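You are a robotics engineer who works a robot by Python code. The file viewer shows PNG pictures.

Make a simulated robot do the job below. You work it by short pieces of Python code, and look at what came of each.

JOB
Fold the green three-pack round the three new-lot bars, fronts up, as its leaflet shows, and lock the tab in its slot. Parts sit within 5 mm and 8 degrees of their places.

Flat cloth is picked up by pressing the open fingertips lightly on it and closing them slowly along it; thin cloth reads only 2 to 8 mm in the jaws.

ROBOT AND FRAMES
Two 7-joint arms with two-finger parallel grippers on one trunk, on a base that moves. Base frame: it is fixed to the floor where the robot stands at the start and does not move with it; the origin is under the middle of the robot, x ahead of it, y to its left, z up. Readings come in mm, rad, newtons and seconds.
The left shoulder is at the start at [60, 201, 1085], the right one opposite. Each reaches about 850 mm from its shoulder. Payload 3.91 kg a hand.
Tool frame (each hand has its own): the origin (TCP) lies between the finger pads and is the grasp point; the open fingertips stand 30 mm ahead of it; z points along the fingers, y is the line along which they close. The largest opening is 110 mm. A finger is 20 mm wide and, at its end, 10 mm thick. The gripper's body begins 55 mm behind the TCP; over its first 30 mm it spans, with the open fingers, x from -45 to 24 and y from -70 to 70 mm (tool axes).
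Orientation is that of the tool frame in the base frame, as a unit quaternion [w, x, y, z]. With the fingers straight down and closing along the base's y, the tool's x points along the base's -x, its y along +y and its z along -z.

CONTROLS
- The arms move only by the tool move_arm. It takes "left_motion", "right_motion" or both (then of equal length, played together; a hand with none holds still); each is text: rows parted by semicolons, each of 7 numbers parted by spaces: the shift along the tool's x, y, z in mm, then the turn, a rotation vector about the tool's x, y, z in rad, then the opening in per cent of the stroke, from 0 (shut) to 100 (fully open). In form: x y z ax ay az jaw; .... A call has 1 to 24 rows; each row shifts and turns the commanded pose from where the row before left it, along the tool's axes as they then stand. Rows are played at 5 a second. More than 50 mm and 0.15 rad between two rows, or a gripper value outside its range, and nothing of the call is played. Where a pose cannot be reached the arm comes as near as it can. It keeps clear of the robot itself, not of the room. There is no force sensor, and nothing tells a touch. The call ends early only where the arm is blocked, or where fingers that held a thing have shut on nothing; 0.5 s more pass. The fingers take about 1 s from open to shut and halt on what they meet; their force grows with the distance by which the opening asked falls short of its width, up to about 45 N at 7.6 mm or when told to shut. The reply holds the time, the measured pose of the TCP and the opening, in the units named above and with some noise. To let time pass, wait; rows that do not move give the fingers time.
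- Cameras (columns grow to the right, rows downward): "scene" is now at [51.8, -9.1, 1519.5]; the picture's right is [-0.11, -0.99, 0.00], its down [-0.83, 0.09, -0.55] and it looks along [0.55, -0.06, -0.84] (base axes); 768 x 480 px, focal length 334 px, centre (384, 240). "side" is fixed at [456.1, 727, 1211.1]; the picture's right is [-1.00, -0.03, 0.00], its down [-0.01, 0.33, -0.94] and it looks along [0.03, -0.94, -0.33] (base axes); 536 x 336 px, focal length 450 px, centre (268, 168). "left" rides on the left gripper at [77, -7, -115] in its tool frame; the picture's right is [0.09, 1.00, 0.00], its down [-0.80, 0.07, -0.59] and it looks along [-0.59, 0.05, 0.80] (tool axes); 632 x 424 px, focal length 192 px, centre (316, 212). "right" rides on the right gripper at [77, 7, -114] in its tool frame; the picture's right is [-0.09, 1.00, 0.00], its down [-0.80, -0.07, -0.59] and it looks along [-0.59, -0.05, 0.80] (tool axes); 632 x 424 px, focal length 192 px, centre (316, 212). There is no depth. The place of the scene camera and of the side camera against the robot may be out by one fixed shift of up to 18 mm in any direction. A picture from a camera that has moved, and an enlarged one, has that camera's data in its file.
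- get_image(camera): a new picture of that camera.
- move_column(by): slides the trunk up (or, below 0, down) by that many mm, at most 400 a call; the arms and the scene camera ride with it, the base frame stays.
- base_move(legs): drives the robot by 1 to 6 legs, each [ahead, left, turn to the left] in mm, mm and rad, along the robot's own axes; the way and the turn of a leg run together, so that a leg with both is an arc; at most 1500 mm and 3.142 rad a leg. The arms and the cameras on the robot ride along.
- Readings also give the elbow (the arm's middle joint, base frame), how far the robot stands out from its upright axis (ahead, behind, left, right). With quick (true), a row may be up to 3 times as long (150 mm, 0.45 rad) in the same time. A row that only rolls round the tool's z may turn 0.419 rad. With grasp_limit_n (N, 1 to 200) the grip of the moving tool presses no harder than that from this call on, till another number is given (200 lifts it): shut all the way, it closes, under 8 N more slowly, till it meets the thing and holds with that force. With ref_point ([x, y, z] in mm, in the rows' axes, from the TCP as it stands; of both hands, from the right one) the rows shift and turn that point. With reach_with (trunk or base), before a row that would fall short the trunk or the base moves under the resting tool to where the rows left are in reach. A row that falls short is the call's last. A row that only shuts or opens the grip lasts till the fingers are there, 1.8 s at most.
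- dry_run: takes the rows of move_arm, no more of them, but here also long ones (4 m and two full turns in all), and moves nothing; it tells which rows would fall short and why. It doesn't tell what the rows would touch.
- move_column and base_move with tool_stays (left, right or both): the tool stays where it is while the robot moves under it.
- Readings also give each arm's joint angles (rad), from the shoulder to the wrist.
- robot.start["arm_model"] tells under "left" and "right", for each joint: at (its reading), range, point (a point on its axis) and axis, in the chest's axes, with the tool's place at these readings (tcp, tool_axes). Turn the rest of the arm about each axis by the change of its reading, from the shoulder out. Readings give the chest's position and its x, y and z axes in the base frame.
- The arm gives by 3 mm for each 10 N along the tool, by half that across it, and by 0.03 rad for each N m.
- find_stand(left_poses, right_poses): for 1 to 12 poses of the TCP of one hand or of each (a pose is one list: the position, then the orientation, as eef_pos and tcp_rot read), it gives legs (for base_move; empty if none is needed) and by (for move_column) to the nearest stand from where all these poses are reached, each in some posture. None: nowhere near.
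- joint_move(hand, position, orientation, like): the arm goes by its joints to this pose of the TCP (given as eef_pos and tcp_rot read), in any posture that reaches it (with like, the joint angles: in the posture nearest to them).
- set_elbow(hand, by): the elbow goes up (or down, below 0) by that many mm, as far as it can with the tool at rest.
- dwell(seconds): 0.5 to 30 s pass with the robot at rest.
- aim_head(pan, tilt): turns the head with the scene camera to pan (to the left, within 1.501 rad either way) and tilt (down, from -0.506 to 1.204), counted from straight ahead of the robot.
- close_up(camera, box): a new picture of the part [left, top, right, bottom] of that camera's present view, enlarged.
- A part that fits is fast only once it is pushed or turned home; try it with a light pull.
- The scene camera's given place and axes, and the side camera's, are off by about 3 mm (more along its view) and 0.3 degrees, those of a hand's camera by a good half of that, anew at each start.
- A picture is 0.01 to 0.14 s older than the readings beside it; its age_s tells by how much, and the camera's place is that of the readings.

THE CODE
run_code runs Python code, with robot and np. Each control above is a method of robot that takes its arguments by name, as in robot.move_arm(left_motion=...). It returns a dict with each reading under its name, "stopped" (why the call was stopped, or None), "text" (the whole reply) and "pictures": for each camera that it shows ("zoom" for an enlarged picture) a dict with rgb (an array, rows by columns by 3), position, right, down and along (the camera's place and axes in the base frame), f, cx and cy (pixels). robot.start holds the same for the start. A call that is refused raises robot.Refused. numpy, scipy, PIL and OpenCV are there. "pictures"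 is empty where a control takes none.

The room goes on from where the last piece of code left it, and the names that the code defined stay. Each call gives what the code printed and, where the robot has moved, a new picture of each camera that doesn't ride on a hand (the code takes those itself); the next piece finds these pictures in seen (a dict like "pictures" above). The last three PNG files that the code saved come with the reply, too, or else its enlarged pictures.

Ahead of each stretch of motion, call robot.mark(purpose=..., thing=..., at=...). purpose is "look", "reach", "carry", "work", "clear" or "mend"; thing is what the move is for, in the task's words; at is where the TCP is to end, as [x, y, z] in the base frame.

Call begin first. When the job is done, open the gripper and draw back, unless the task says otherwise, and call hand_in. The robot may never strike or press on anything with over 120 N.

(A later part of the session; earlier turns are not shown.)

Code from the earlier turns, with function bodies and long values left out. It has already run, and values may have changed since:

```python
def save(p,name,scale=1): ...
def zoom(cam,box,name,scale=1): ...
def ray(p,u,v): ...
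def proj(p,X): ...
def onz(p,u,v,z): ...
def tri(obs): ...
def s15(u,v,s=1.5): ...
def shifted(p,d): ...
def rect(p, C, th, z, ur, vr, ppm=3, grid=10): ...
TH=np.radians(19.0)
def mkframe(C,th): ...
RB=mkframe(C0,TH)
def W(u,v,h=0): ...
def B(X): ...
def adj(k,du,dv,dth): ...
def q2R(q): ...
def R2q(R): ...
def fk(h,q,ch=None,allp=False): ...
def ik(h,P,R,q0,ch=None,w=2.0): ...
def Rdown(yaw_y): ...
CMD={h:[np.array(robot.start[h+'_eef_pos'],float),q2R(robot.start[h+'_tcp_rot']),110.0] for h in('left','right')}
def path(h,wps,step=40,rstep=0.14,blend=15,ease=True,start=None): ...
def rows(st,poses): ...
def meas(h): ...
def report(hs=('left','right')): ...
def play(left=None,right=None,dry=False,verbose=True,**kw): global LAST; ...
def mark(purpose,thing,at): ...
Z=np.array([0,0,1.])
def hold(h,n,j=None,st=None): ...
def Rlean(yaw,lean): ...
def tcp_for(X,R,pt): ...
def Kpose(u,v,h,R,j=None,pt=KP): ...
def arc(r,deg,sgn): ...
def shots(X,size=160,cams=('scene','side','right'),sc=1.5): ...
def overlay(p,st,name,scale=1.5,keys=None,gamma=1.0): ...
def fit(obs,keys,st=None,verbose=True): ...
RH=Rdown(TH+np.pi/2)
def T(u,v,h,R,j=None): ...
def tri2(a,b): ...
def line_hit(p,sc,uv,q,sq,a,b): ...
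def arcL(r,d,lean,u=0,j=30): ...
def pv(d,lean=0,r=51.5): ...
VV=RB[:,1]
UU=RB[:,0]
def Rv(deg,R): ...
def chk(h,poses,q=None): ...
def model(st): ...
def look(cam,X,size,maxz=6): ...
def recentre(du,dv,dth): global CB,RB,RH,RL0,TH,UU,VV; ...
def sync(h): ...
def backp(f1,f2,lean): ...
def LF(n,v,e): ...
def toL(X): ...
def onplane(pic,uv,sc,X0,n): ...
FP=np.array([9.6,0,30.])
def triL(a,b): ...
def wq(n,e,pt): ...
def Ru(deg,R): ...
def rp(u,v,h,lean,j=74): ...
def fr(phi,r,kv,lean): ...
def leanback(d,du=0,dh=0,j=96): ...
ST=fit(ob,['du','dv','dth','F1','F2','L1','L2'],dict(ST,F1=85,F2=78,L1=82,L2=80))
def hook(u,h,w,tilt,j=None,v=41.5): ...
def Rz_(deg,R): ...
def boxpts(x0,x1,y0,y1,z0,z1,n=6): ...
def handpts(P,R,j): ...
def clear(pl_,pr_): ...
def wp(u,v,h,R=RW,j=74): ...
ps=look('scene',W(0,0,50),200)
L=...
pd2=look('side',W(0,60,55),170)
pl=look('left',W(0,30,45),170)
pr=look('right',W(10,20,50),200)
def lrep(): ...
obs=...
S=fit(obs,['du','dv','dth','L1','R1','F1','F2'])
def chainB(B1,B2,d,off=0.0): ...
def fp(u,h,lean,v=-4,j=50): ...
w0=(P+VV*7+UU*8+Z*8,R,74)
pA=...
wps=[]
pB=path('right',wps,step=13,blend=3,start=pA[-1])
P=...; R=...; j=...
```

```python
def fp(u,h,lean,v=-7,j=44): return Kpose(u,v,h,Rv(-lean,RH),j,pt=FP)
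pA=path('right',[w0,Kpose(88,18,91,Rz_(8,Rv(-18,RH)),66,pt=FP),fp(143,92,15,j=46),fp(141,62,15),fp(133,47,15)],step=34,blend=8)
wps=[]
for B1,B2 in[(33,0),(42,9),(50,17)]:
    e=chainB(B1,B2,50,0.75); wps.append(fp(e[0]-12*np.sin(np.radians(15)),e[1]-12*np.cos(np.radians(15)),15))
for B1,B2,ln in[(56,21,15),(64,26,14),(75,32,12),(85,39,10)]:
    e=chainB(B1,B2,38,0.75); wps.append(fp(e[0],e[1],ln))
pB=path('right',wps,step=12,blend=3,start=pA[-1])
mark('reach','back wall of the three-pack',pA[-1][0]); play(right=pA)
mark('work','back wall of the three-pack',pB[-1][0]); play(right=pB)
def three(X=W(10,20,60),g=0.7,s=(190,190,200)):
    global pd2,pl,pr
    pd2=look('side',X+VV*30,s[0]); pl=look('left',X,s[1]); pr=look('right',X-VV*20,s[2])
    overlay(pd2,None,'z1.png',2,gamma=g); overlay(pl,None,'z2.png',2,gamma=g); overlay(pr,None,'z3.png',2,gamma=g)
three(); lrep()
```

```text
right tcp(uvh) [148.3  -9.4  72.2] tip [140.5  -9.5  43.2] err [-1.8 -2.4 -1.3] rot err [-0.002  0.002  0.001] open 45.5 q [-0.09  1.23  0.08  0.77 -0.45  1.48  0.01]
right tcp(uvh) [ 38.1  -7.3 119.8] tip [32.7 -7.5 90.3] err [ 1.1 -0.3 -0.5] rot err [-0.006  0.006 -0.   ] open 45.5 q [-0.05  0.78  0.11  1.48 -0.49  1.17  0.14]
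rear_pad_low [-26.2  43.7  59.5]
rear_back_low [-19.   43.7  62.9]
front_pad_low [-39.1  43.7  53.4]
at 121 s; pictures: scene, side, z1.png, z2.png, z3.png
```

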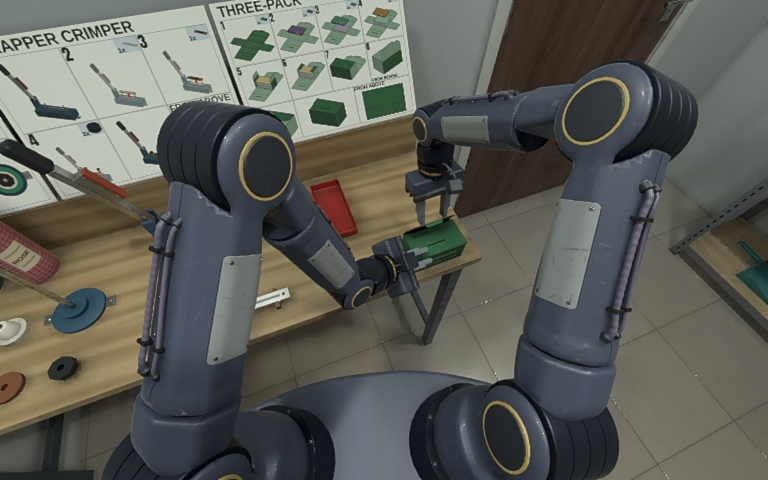

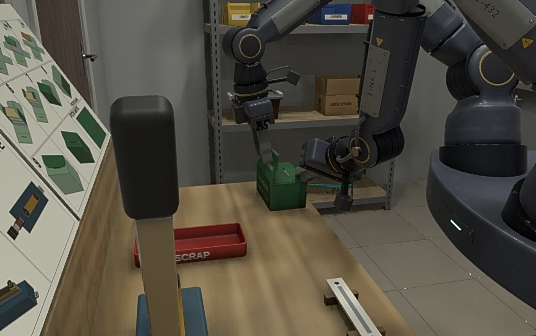

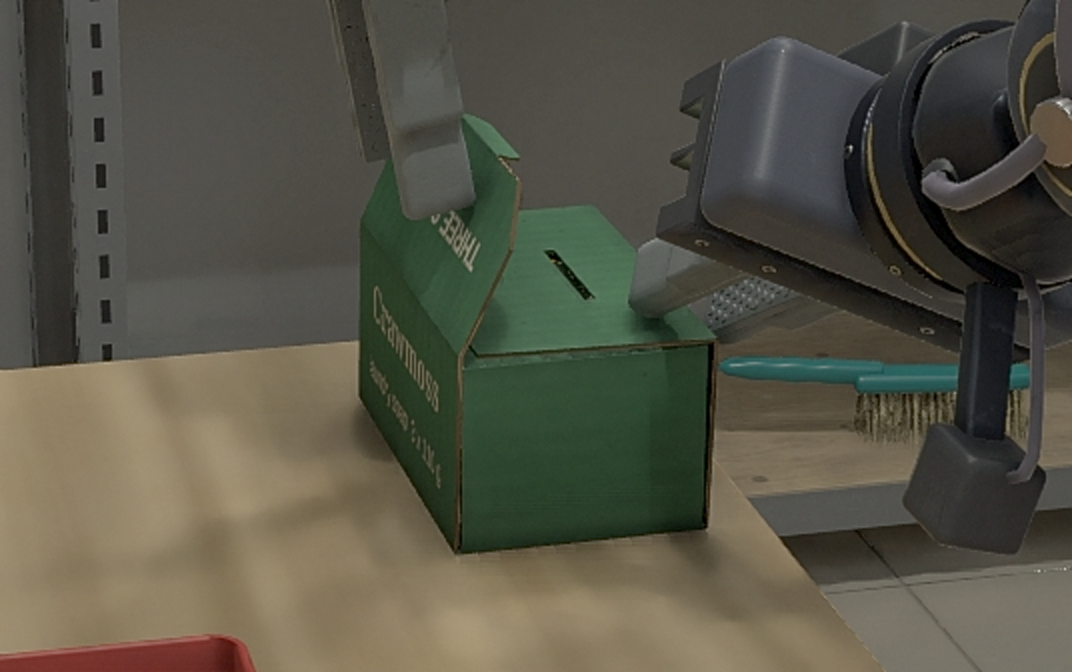

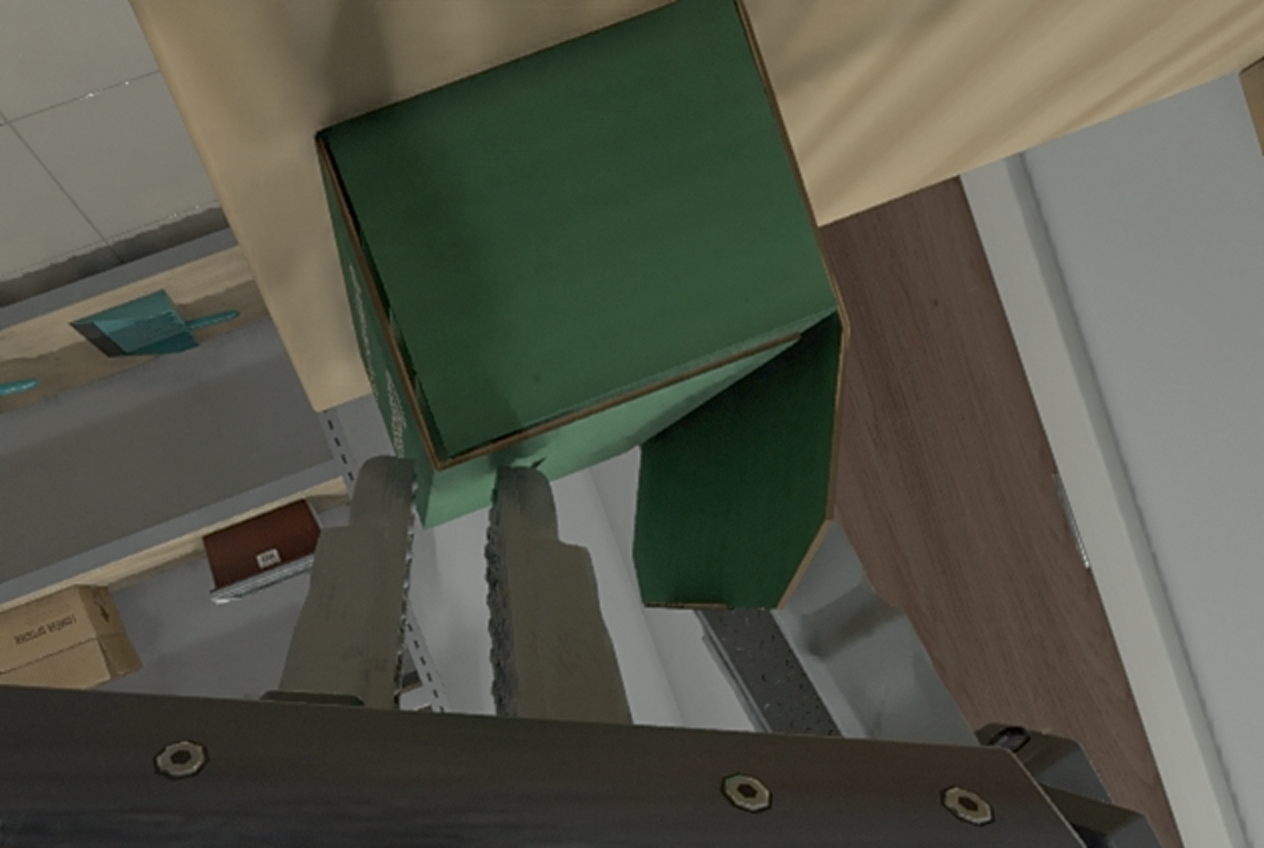

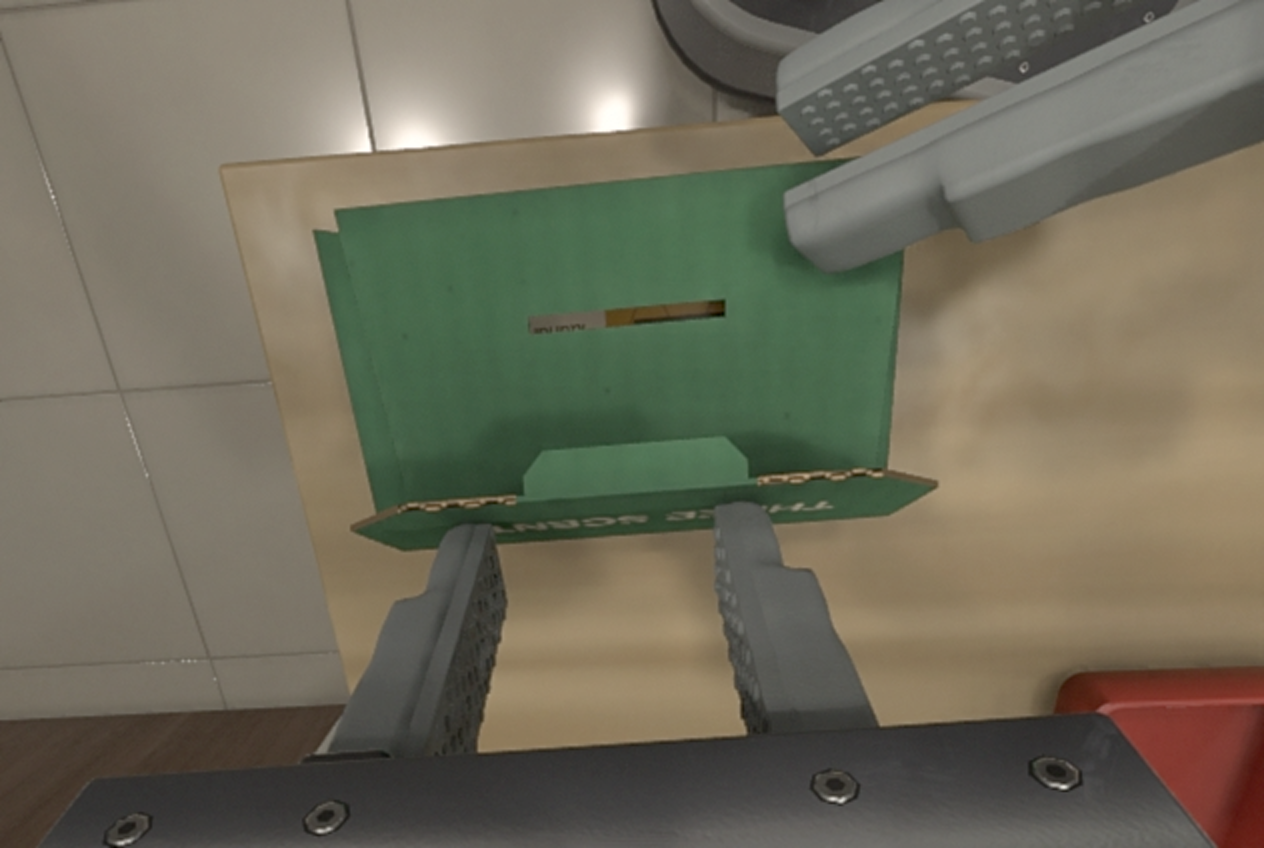

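```python
wps=[]
for B1,B2,ln,d in[(90,35,9,35.5),(90,47,7,36),(89.7,58,5,36),(89.3,67,3.5,36),(89,74,2.5,36)]:
    e=chainB(B1,B2,d,0.4); wps.append(fp(e[0]-0.8,e[1]+0.5,ln))
pB=path('right',wps,step=8,blend=2)
mark('work','lid of the three-pack',pB[-1][0]); play(right=pB)
three(W(-8,15,60),s=(120,90,110)); lrep()
def rrep():
    P,R,j=meas('right'); print('FP',B(P+R@np.array([9.6,0,30])).round(1),'BP',B(P+R@np.array([-9.6,0,30])).round(1))
rrep()
```

```text
right tcp(uvh) [ 12.9  -7.6 102.7] tip [11.7 -7.7 72.7] err [-1.6 -0.6  1. ] rot err [-0.002 -0.001  0.   ] open 45.5 q [-0.02  0.69  0.09  1.71 -0.55  0.9   0.19]
rear_pad_low [-26.2  43.8  59.5]
rear_back_low [-18.9  43.8  62.9]
front_pad_low [-39.1  43.7  53.4]
FP [ 2.1 -7.7 73.1] BP [21.3 -7.7 72.3]
at 123 s; pictures: scene, side, z1.png, z2.png, z3.png
```

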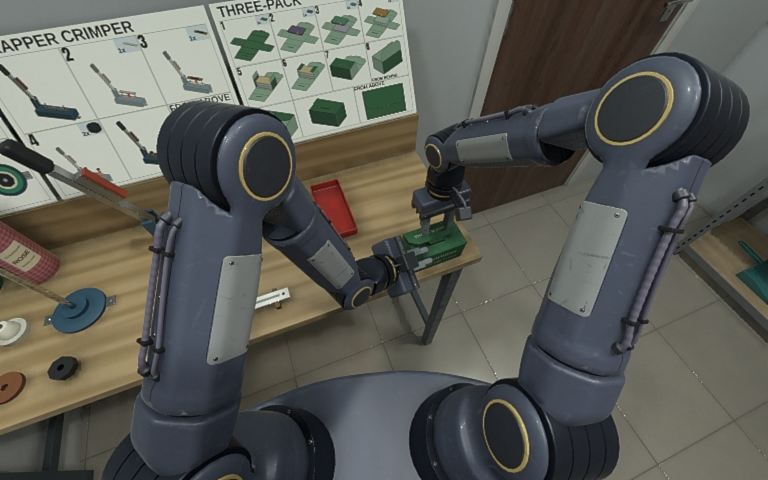

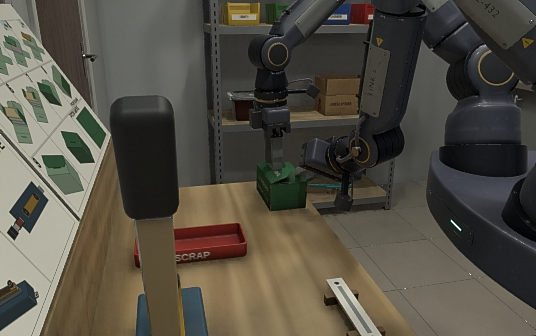

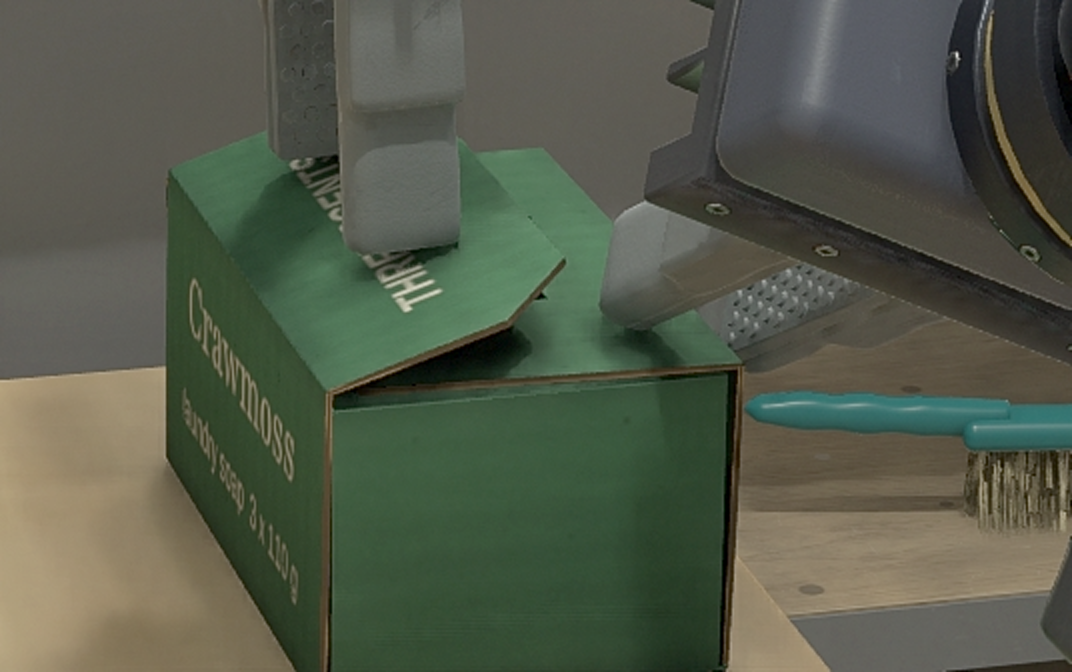

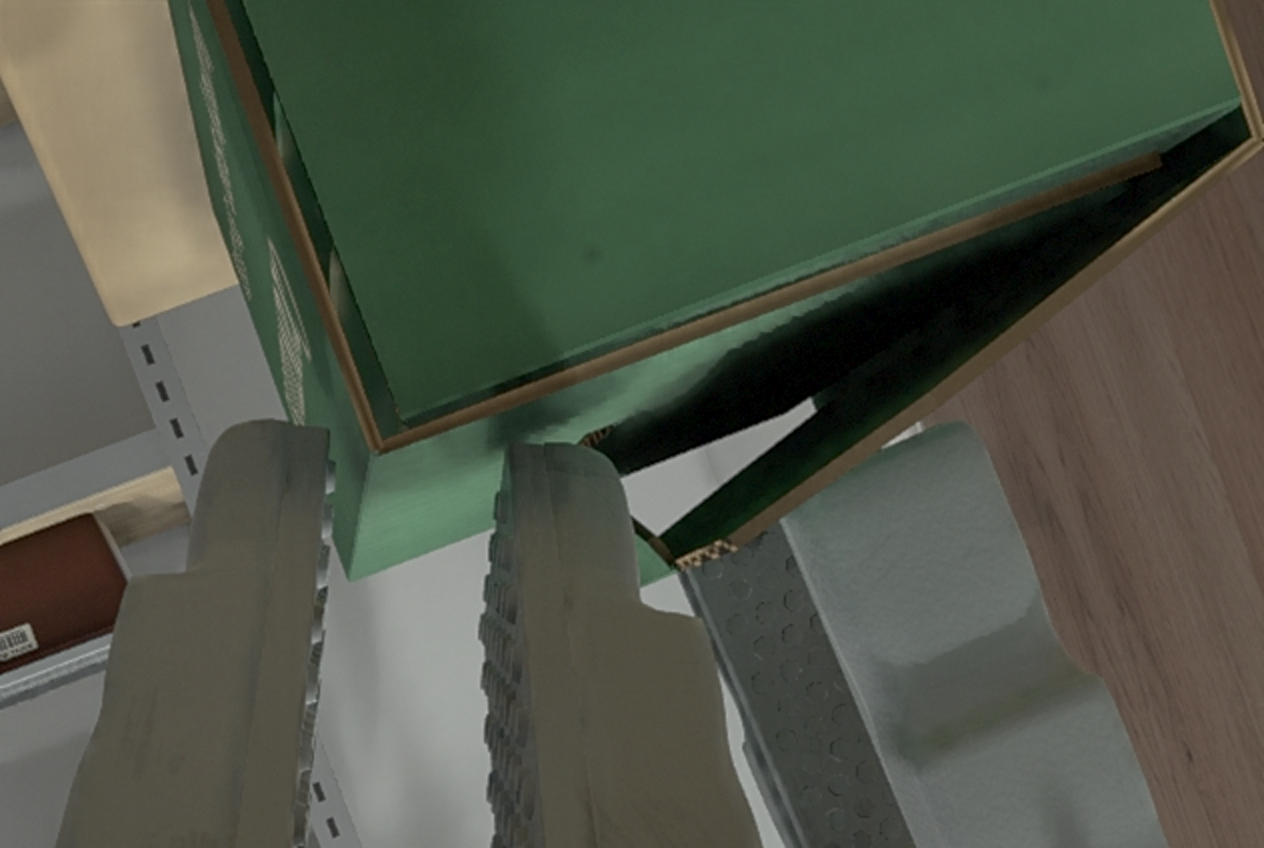

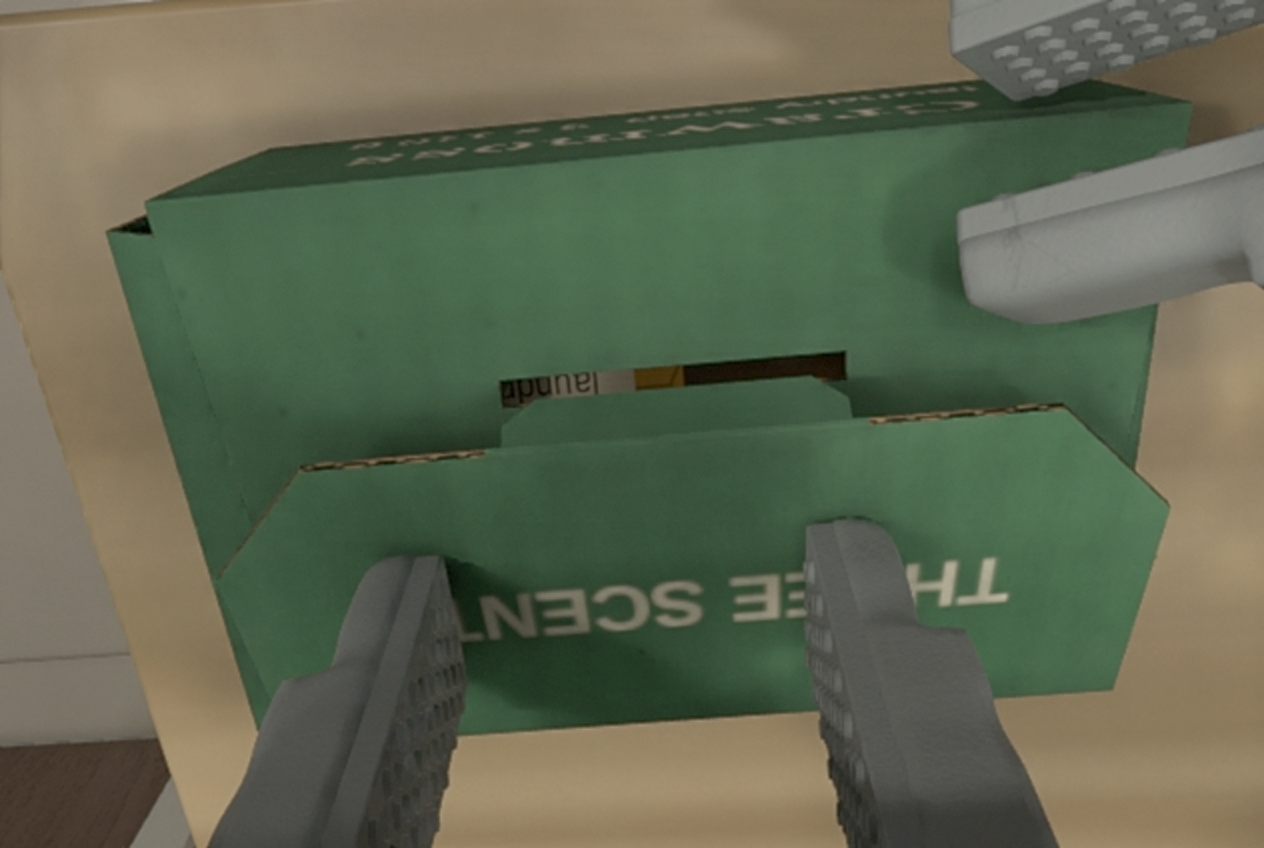

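```python
def ray(p,sc,uv):
    d=np.array(p['along'])+np.array(p['right'])*(uv[0]/sc-p['cx'])/p['f']+np.array(p['down'])*(uv[1]/sc-p['cy'])/p['f']
    return B(np.array(p['position'])),d@RB
def onpl(p,sc,uv,ax,val):
    o,d=ray(p,sc,uv); return (o+d*(val-o[ax])/d[ax]).round(1)
print('cams',B(pr['position']).round(0),B(pl['position']).round(0),B(pd2['position']).round(0))
for nm,uv,v in[('F1l',(380,444),61.8),('B1l',(1259,141),61.8),('F2l',(1160,160),57.8),('B4l',(736,540),61.8),('B2l',(733,545),45.8),('B5l',(672,560),21.3),('L1f',(403,422),59.3),('L1b',(1238,102),59.3)]: print('left',nm,onpl(pl,2,uv,1,v))
for nm,uv,v in[('F1l',(740,368),61.8),('B1l',(331,393),61.8),('B4l',(511,324),61.8),('B2l',(565,262),45.8)]: print('side',nm,onpl(pd2,2,uv,1,v))
for nm,uv,h in[('slotf',(500,380),59.6),('slotf',(846,351),59.6),('ridge',(146,203),59.4),('ridge',(1191,102),59.4),('crease',(1113,689),61.3),('lidend',(302,471),77.5),('lidend',(1062,409),77.5),('tip',(540,400),69.5),('tip',(812,376),69.5),('root',(501,447),77),('root',(853,419),77)]: print('right',nm,onpl(pr,2,uv,2,h))
pz=look('left',W(-12,0,67),45); overlay(pz,None,'z1.png',2,gamma=0.55)
ps=look('scene',W(-10,0,62),120); overlay(ps,None,'z2.png',1.6,gamma=0.7)
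```

```text
cams [-58.   1. 219.] [-49. 199.  77.] [251. 862. 385.]
left F1l [-38.1  61.8  58.6]
left B1l [36.7 61.8 60.9]
left F2l [30.8 57.8 59. ]
left B4l [-14.2  61.8  75.7]
left B2l [-10.5  45.8  75.8]
left B5l [-10.8  21.3  74.8]
left L1f [-35.5  59.3  57.3]
left L1b [37.6 59.3 57. ]
side F1l [-38.8  61.8  59.1]
side B1l [36.2 61.8 61.8]
side B4l [ 3.7 61.8 71.5]
side B2l [-11.1  45.8  76.1]
right slotf [-15.4 -21.6  59.6]
right slotf [-15.1  22.2  59.6]
right ridge [-39.5 -60.1  59.4]
right ridge [-39.   60.9  59.4]
right crease [36.  60.7 61.3]
right lidend [-11.8 -43.9  77.5]
right lidend [-11.3  44.3  77.5]
right tip [-15.3 -15.7  69.5]
right tip [-15.2  16.9  69.5]
right root [-12.4 -20.1  77. ]
right root [-12.1  20.7  77. ]
at 123 s; pictures: z1.png, z2.png
```

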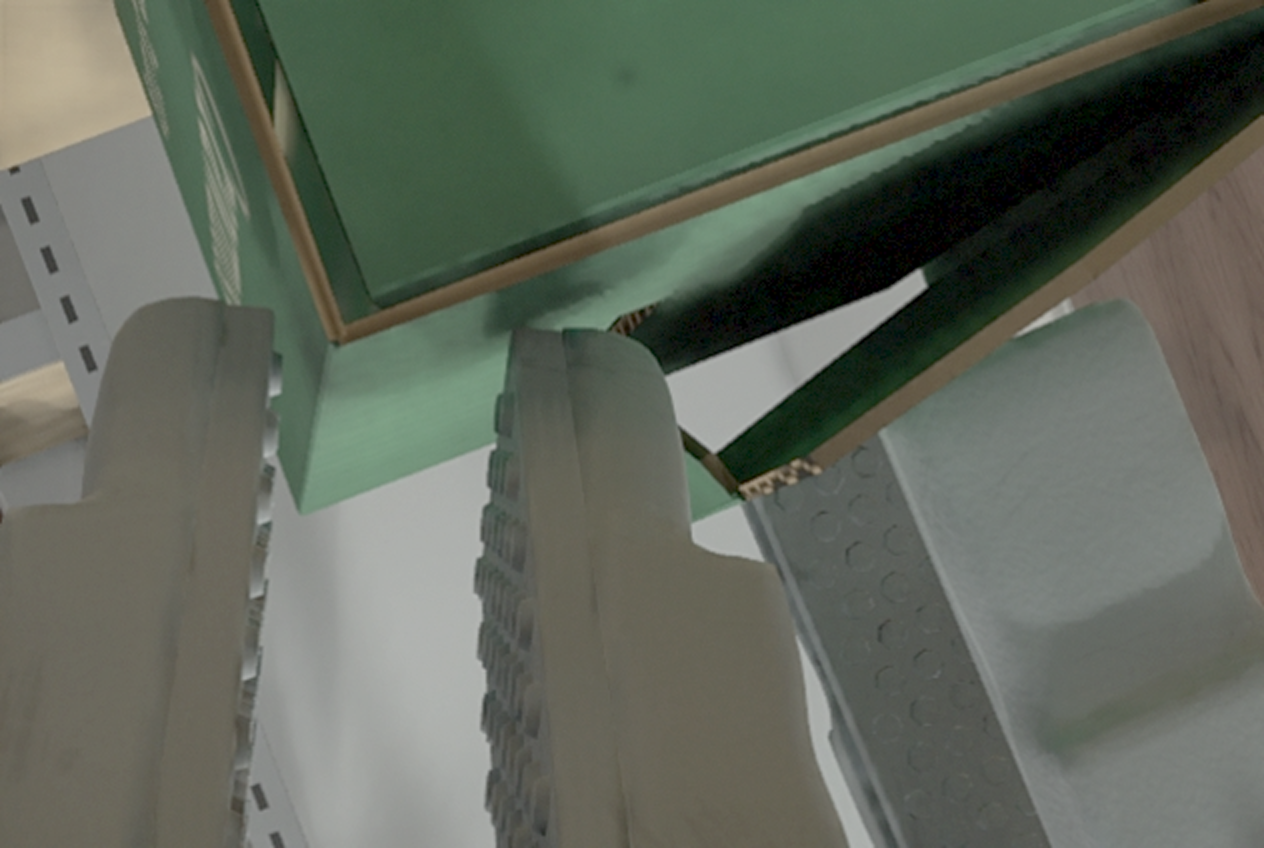

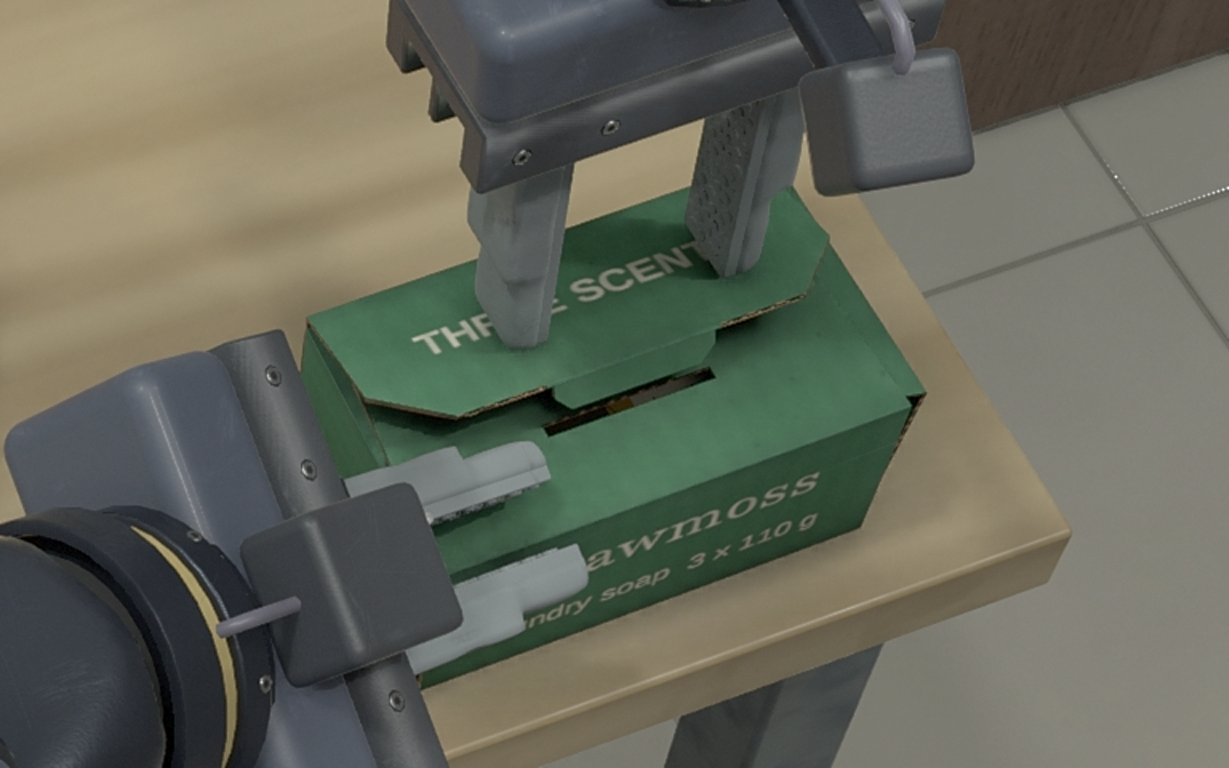

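```python
P,R,j=CMD['right']; c=B(P+R@np.array([9.6,0,30])); print(c)
pB=path('right',[fp(c[0]+0.3,c[2]-5.0,1.5)],step=2.5)
mark('work','tab into its slot',pB[-1][0]); play(right=pB)
rrep()
pz=look('left',W(0,30,62),75); overlay(pz,None,'z1.png',2,gamma=0.55)
ps=look('scene',W(-10,0,62),120); overlay(ps,None,'z2.png',1.6,gamma=0.7)
pr=look('right',W(-12,0,62),60); overlay(pr,None,'z3.png',2,gamma=0.7)
```

```text
[ 3.621 -7.    72.149]
right tcp(uvh) [14.2 -7.5 96.1] tip [13.4 -7.7 66.1] err [-0.1 -0.5 -0.8] rot err [-0.006  0.003 -0.002] open 45.3 q [-0.02  0.7   0.09  1.72 -0.56  0.87  0.2 ]
FP [ 3.8 -7.6 66.4] BP [23.  -7.7 65.8]
at 124 s; pictures: scene, side, z1.png, z2.png, z3.png
```

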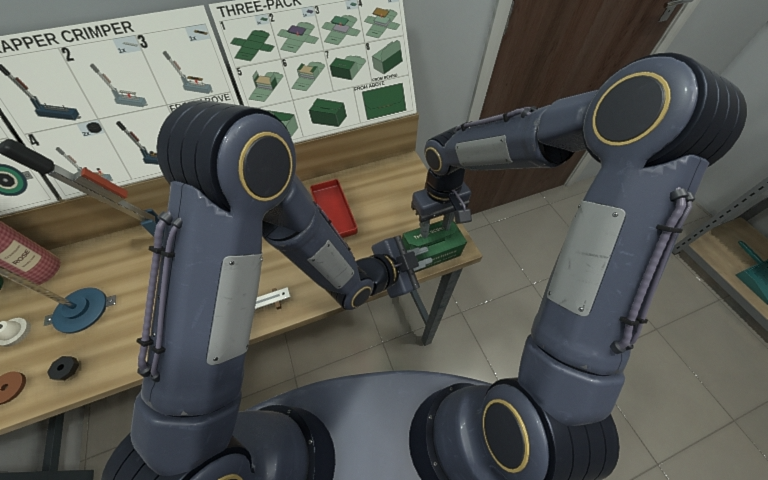

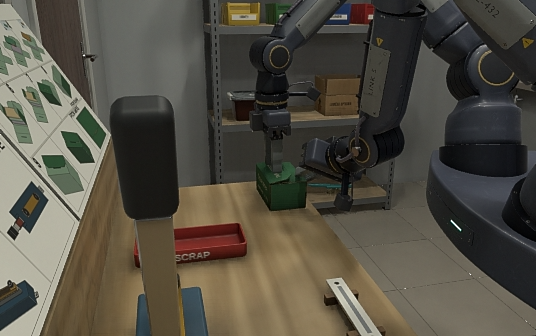

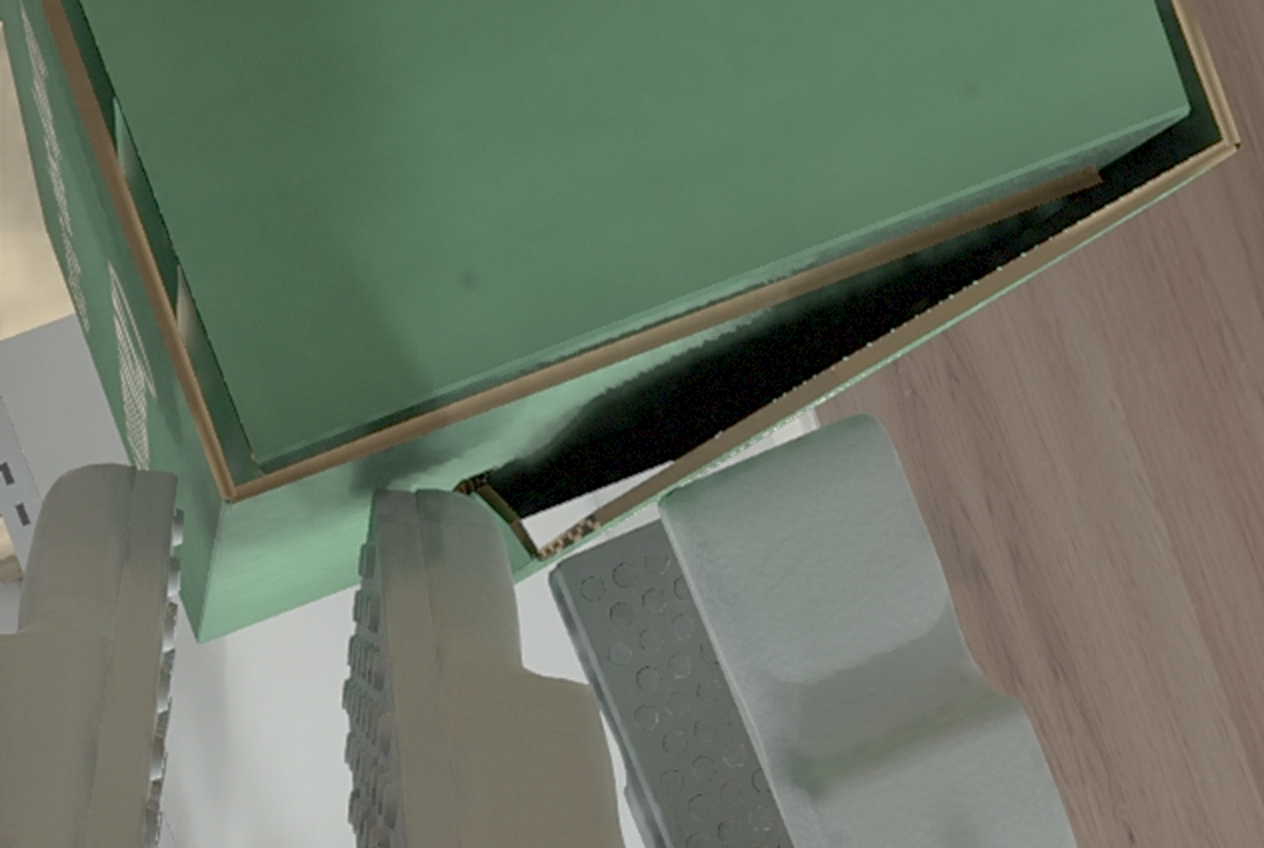

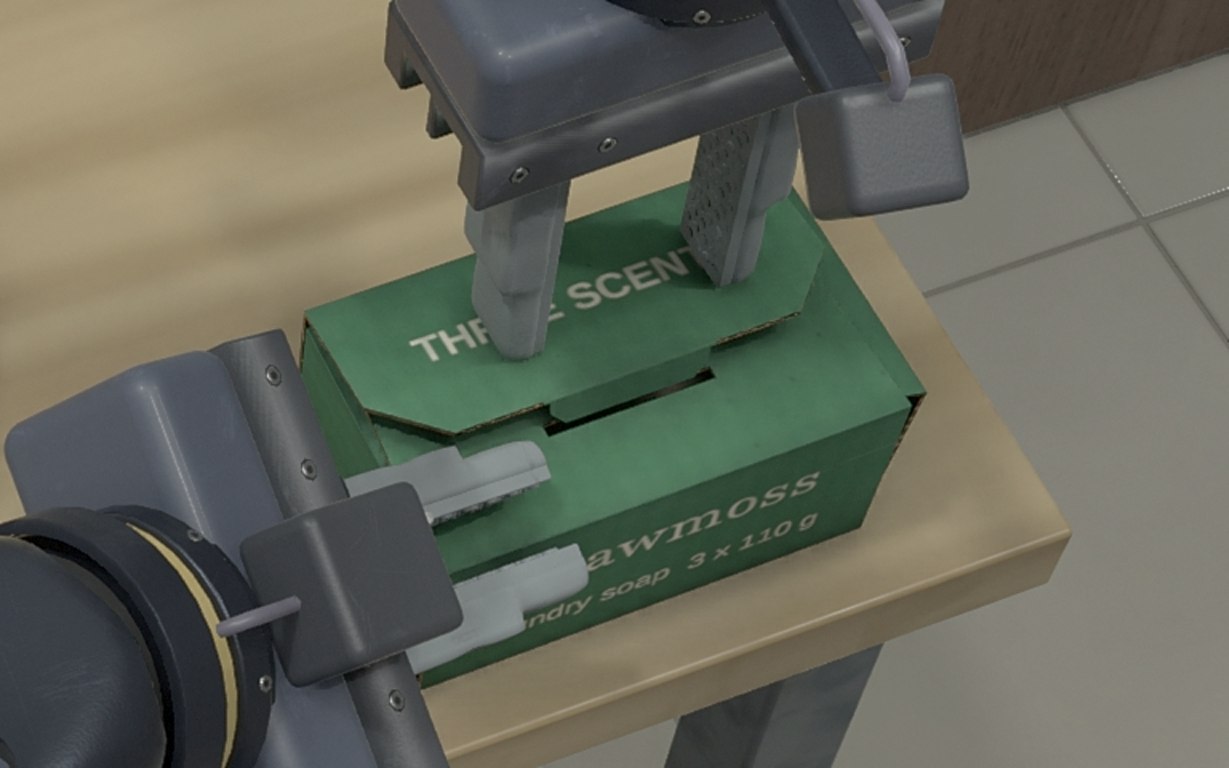

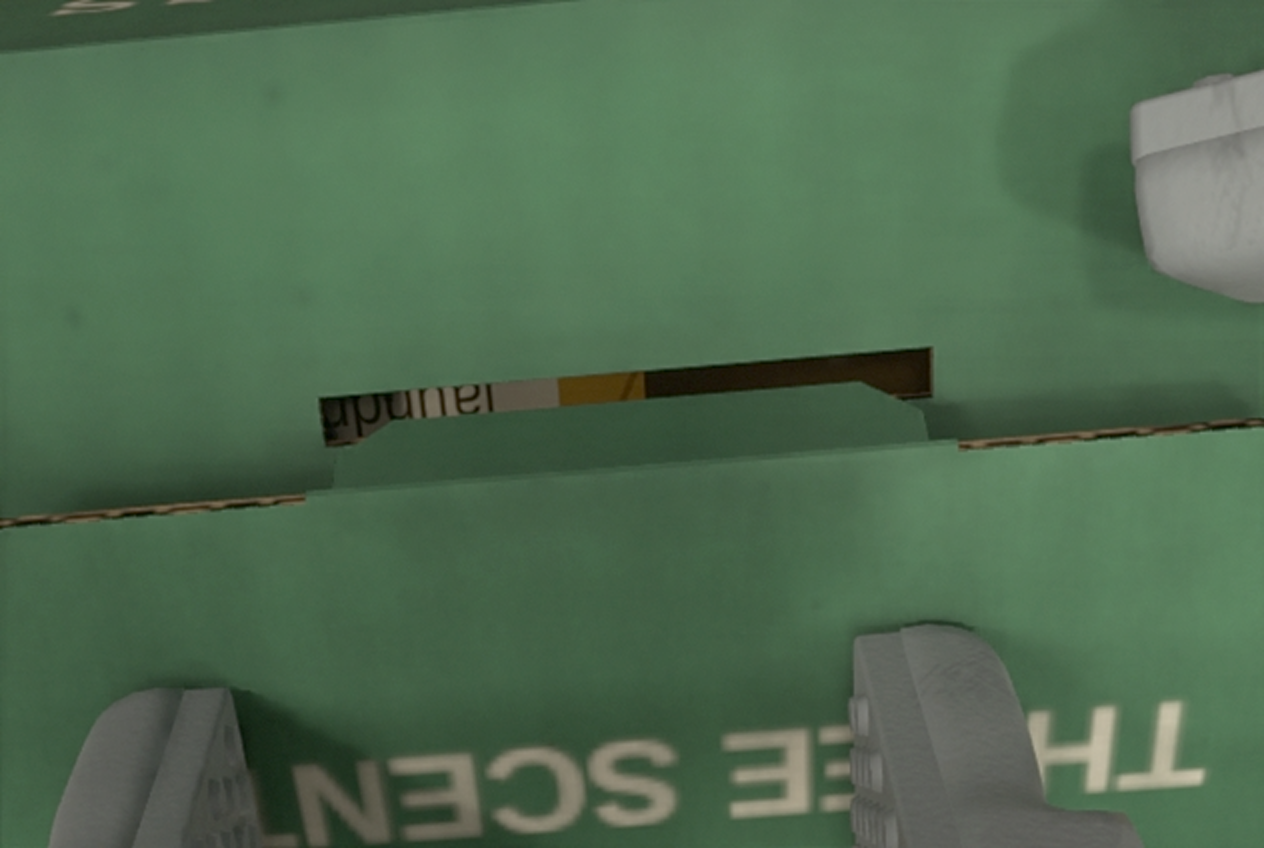

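```python
pB=path('right',[fp(3.0,64.5,0.8),fp(2.2,62.0,0)],step=2.2)
mark('work','tab into its slot',pB[-1][0]); play(right=pB)
rrep(); lrep()
def tabpics():
    global pz,ps,pr
    pz=look('left',W(0,30,60),85); overlay(pz,None,'z1.png',2,gamma=0.55)
    ps=look('scene',W(-10,0,62),120); overlay(ps,None,'z2.png',1.6,gamma=0.7)
    pr=look('right',W(-12,0,62),60); overlay(pr,None,'z3.png',2,gamma=0.7)
tabpics()
```

```text
right tcp(uvh) [10.5 -8.2 92.2] tip [10.4 -8.3 62.2] err [-1.3 -1.2  0.2] rot err [-0.003  0.005 -0.002] open 45.4 q [-0.01  0.69  0.08  1.75 -0.57  0.82  0.21]
FP [ 0.8 -8.2 62.2] BP [20.  -8.3 62.2]
rear_pad_low [-26.2  43.8  59.5]
rear_back_low [-18.9  43.8  62.9]
front_pad_low [-39.1  43.7  53.4]
at 125 s; pictures: scene, side, z1.png, z2.png, z3.png
```

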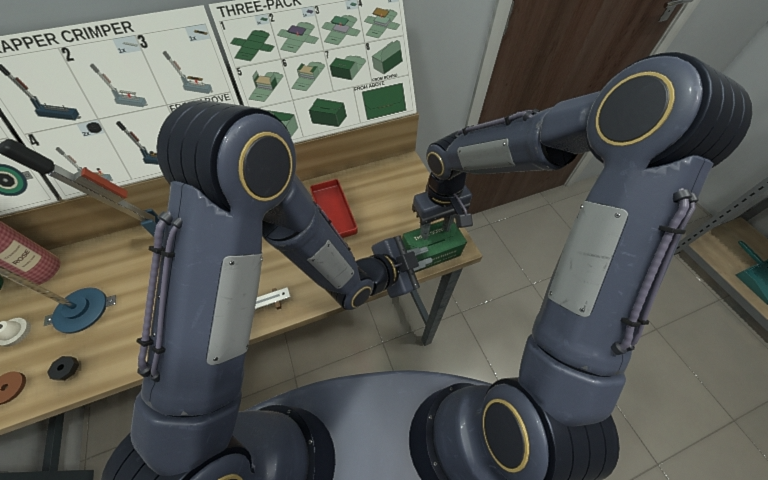

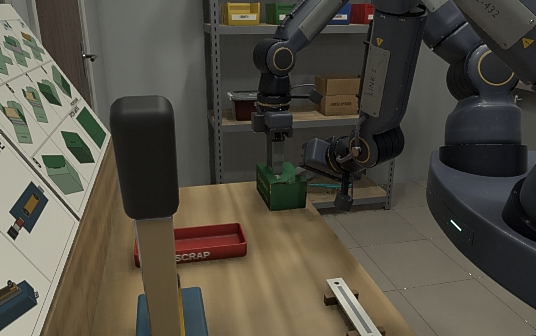

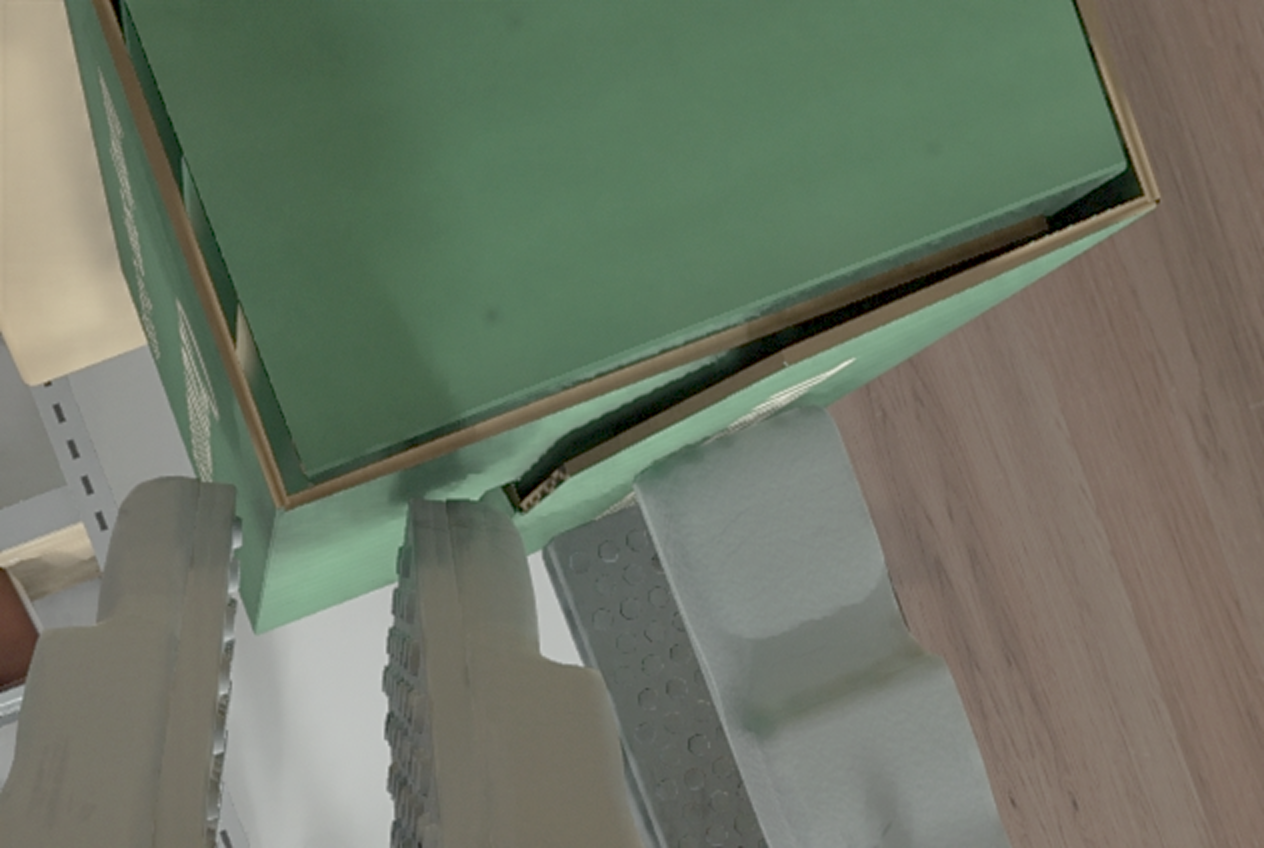

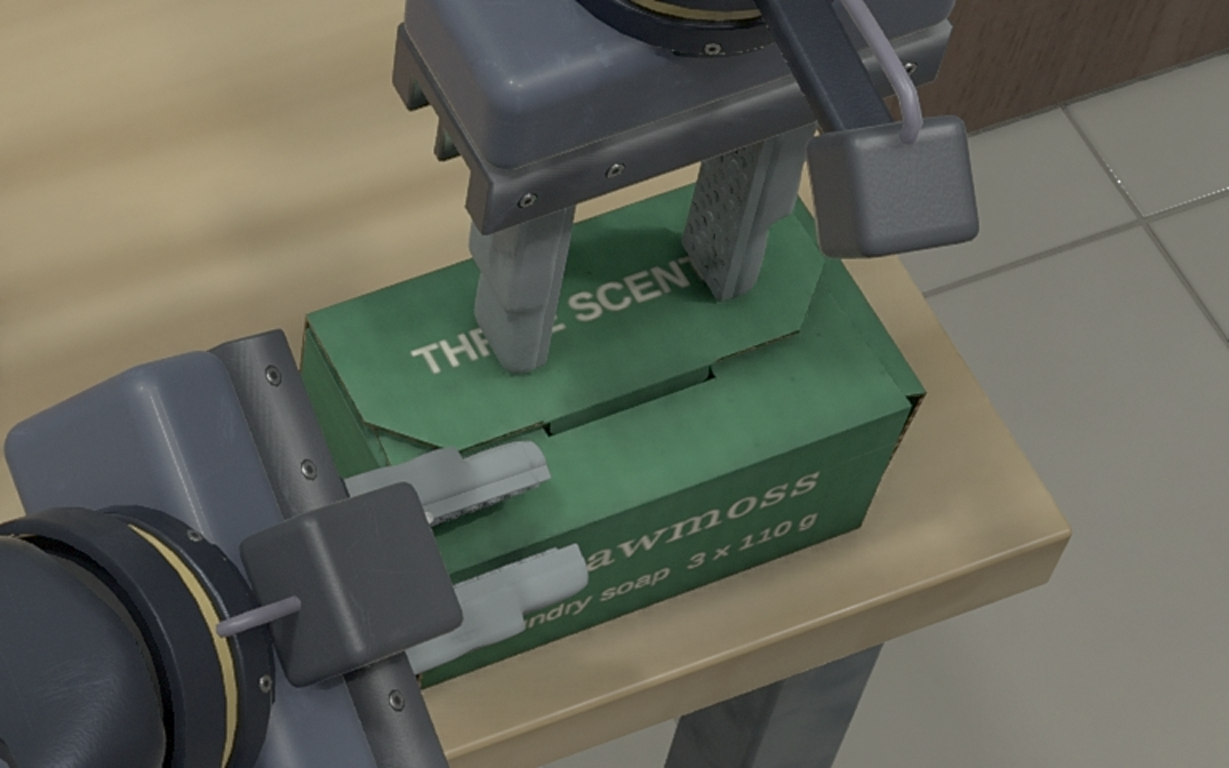

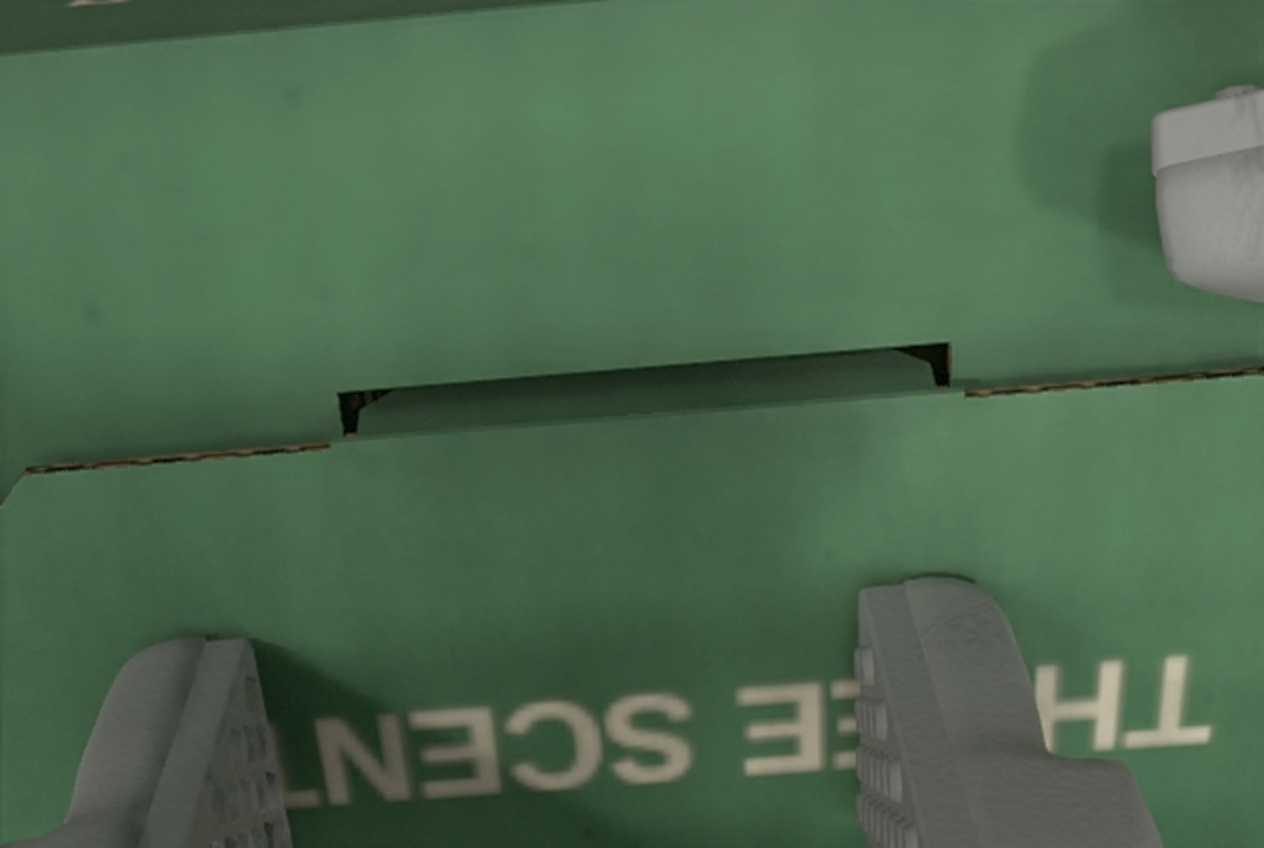

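```python
pB=path('right',[fp(1.8,59,-1),fp(1.6,54.5,-2)],step=2.5)
pB+=[pB[-1]]
mark('work','tab home in its slot',pB[-1][0]); play(right=pB)
rrep(); lrep(); tabpics()
```

```text
right tcp(uvh) [10.7 -7.6 91.2] tip [11.5 -7.6 61.2] err [ 0.5 -0.6  6.4] rot err [-0.     0.007 -0.002] open 45.3 q [-0.01  0.68  0.08  1.78 -0.58  0.77  0.22]
FP [ 1.9 -7.6 60.9] BP [21.1 -7.6 61.5]
rear_pad_low [-26.1  43.8  59.4]
rear_back_low [-18.8  43.8  62.9]
front_pad_low [-39.1  43.8  53.3]
at 126 s; pictures: scene, side, z1.png, z2.png, z3.png
```

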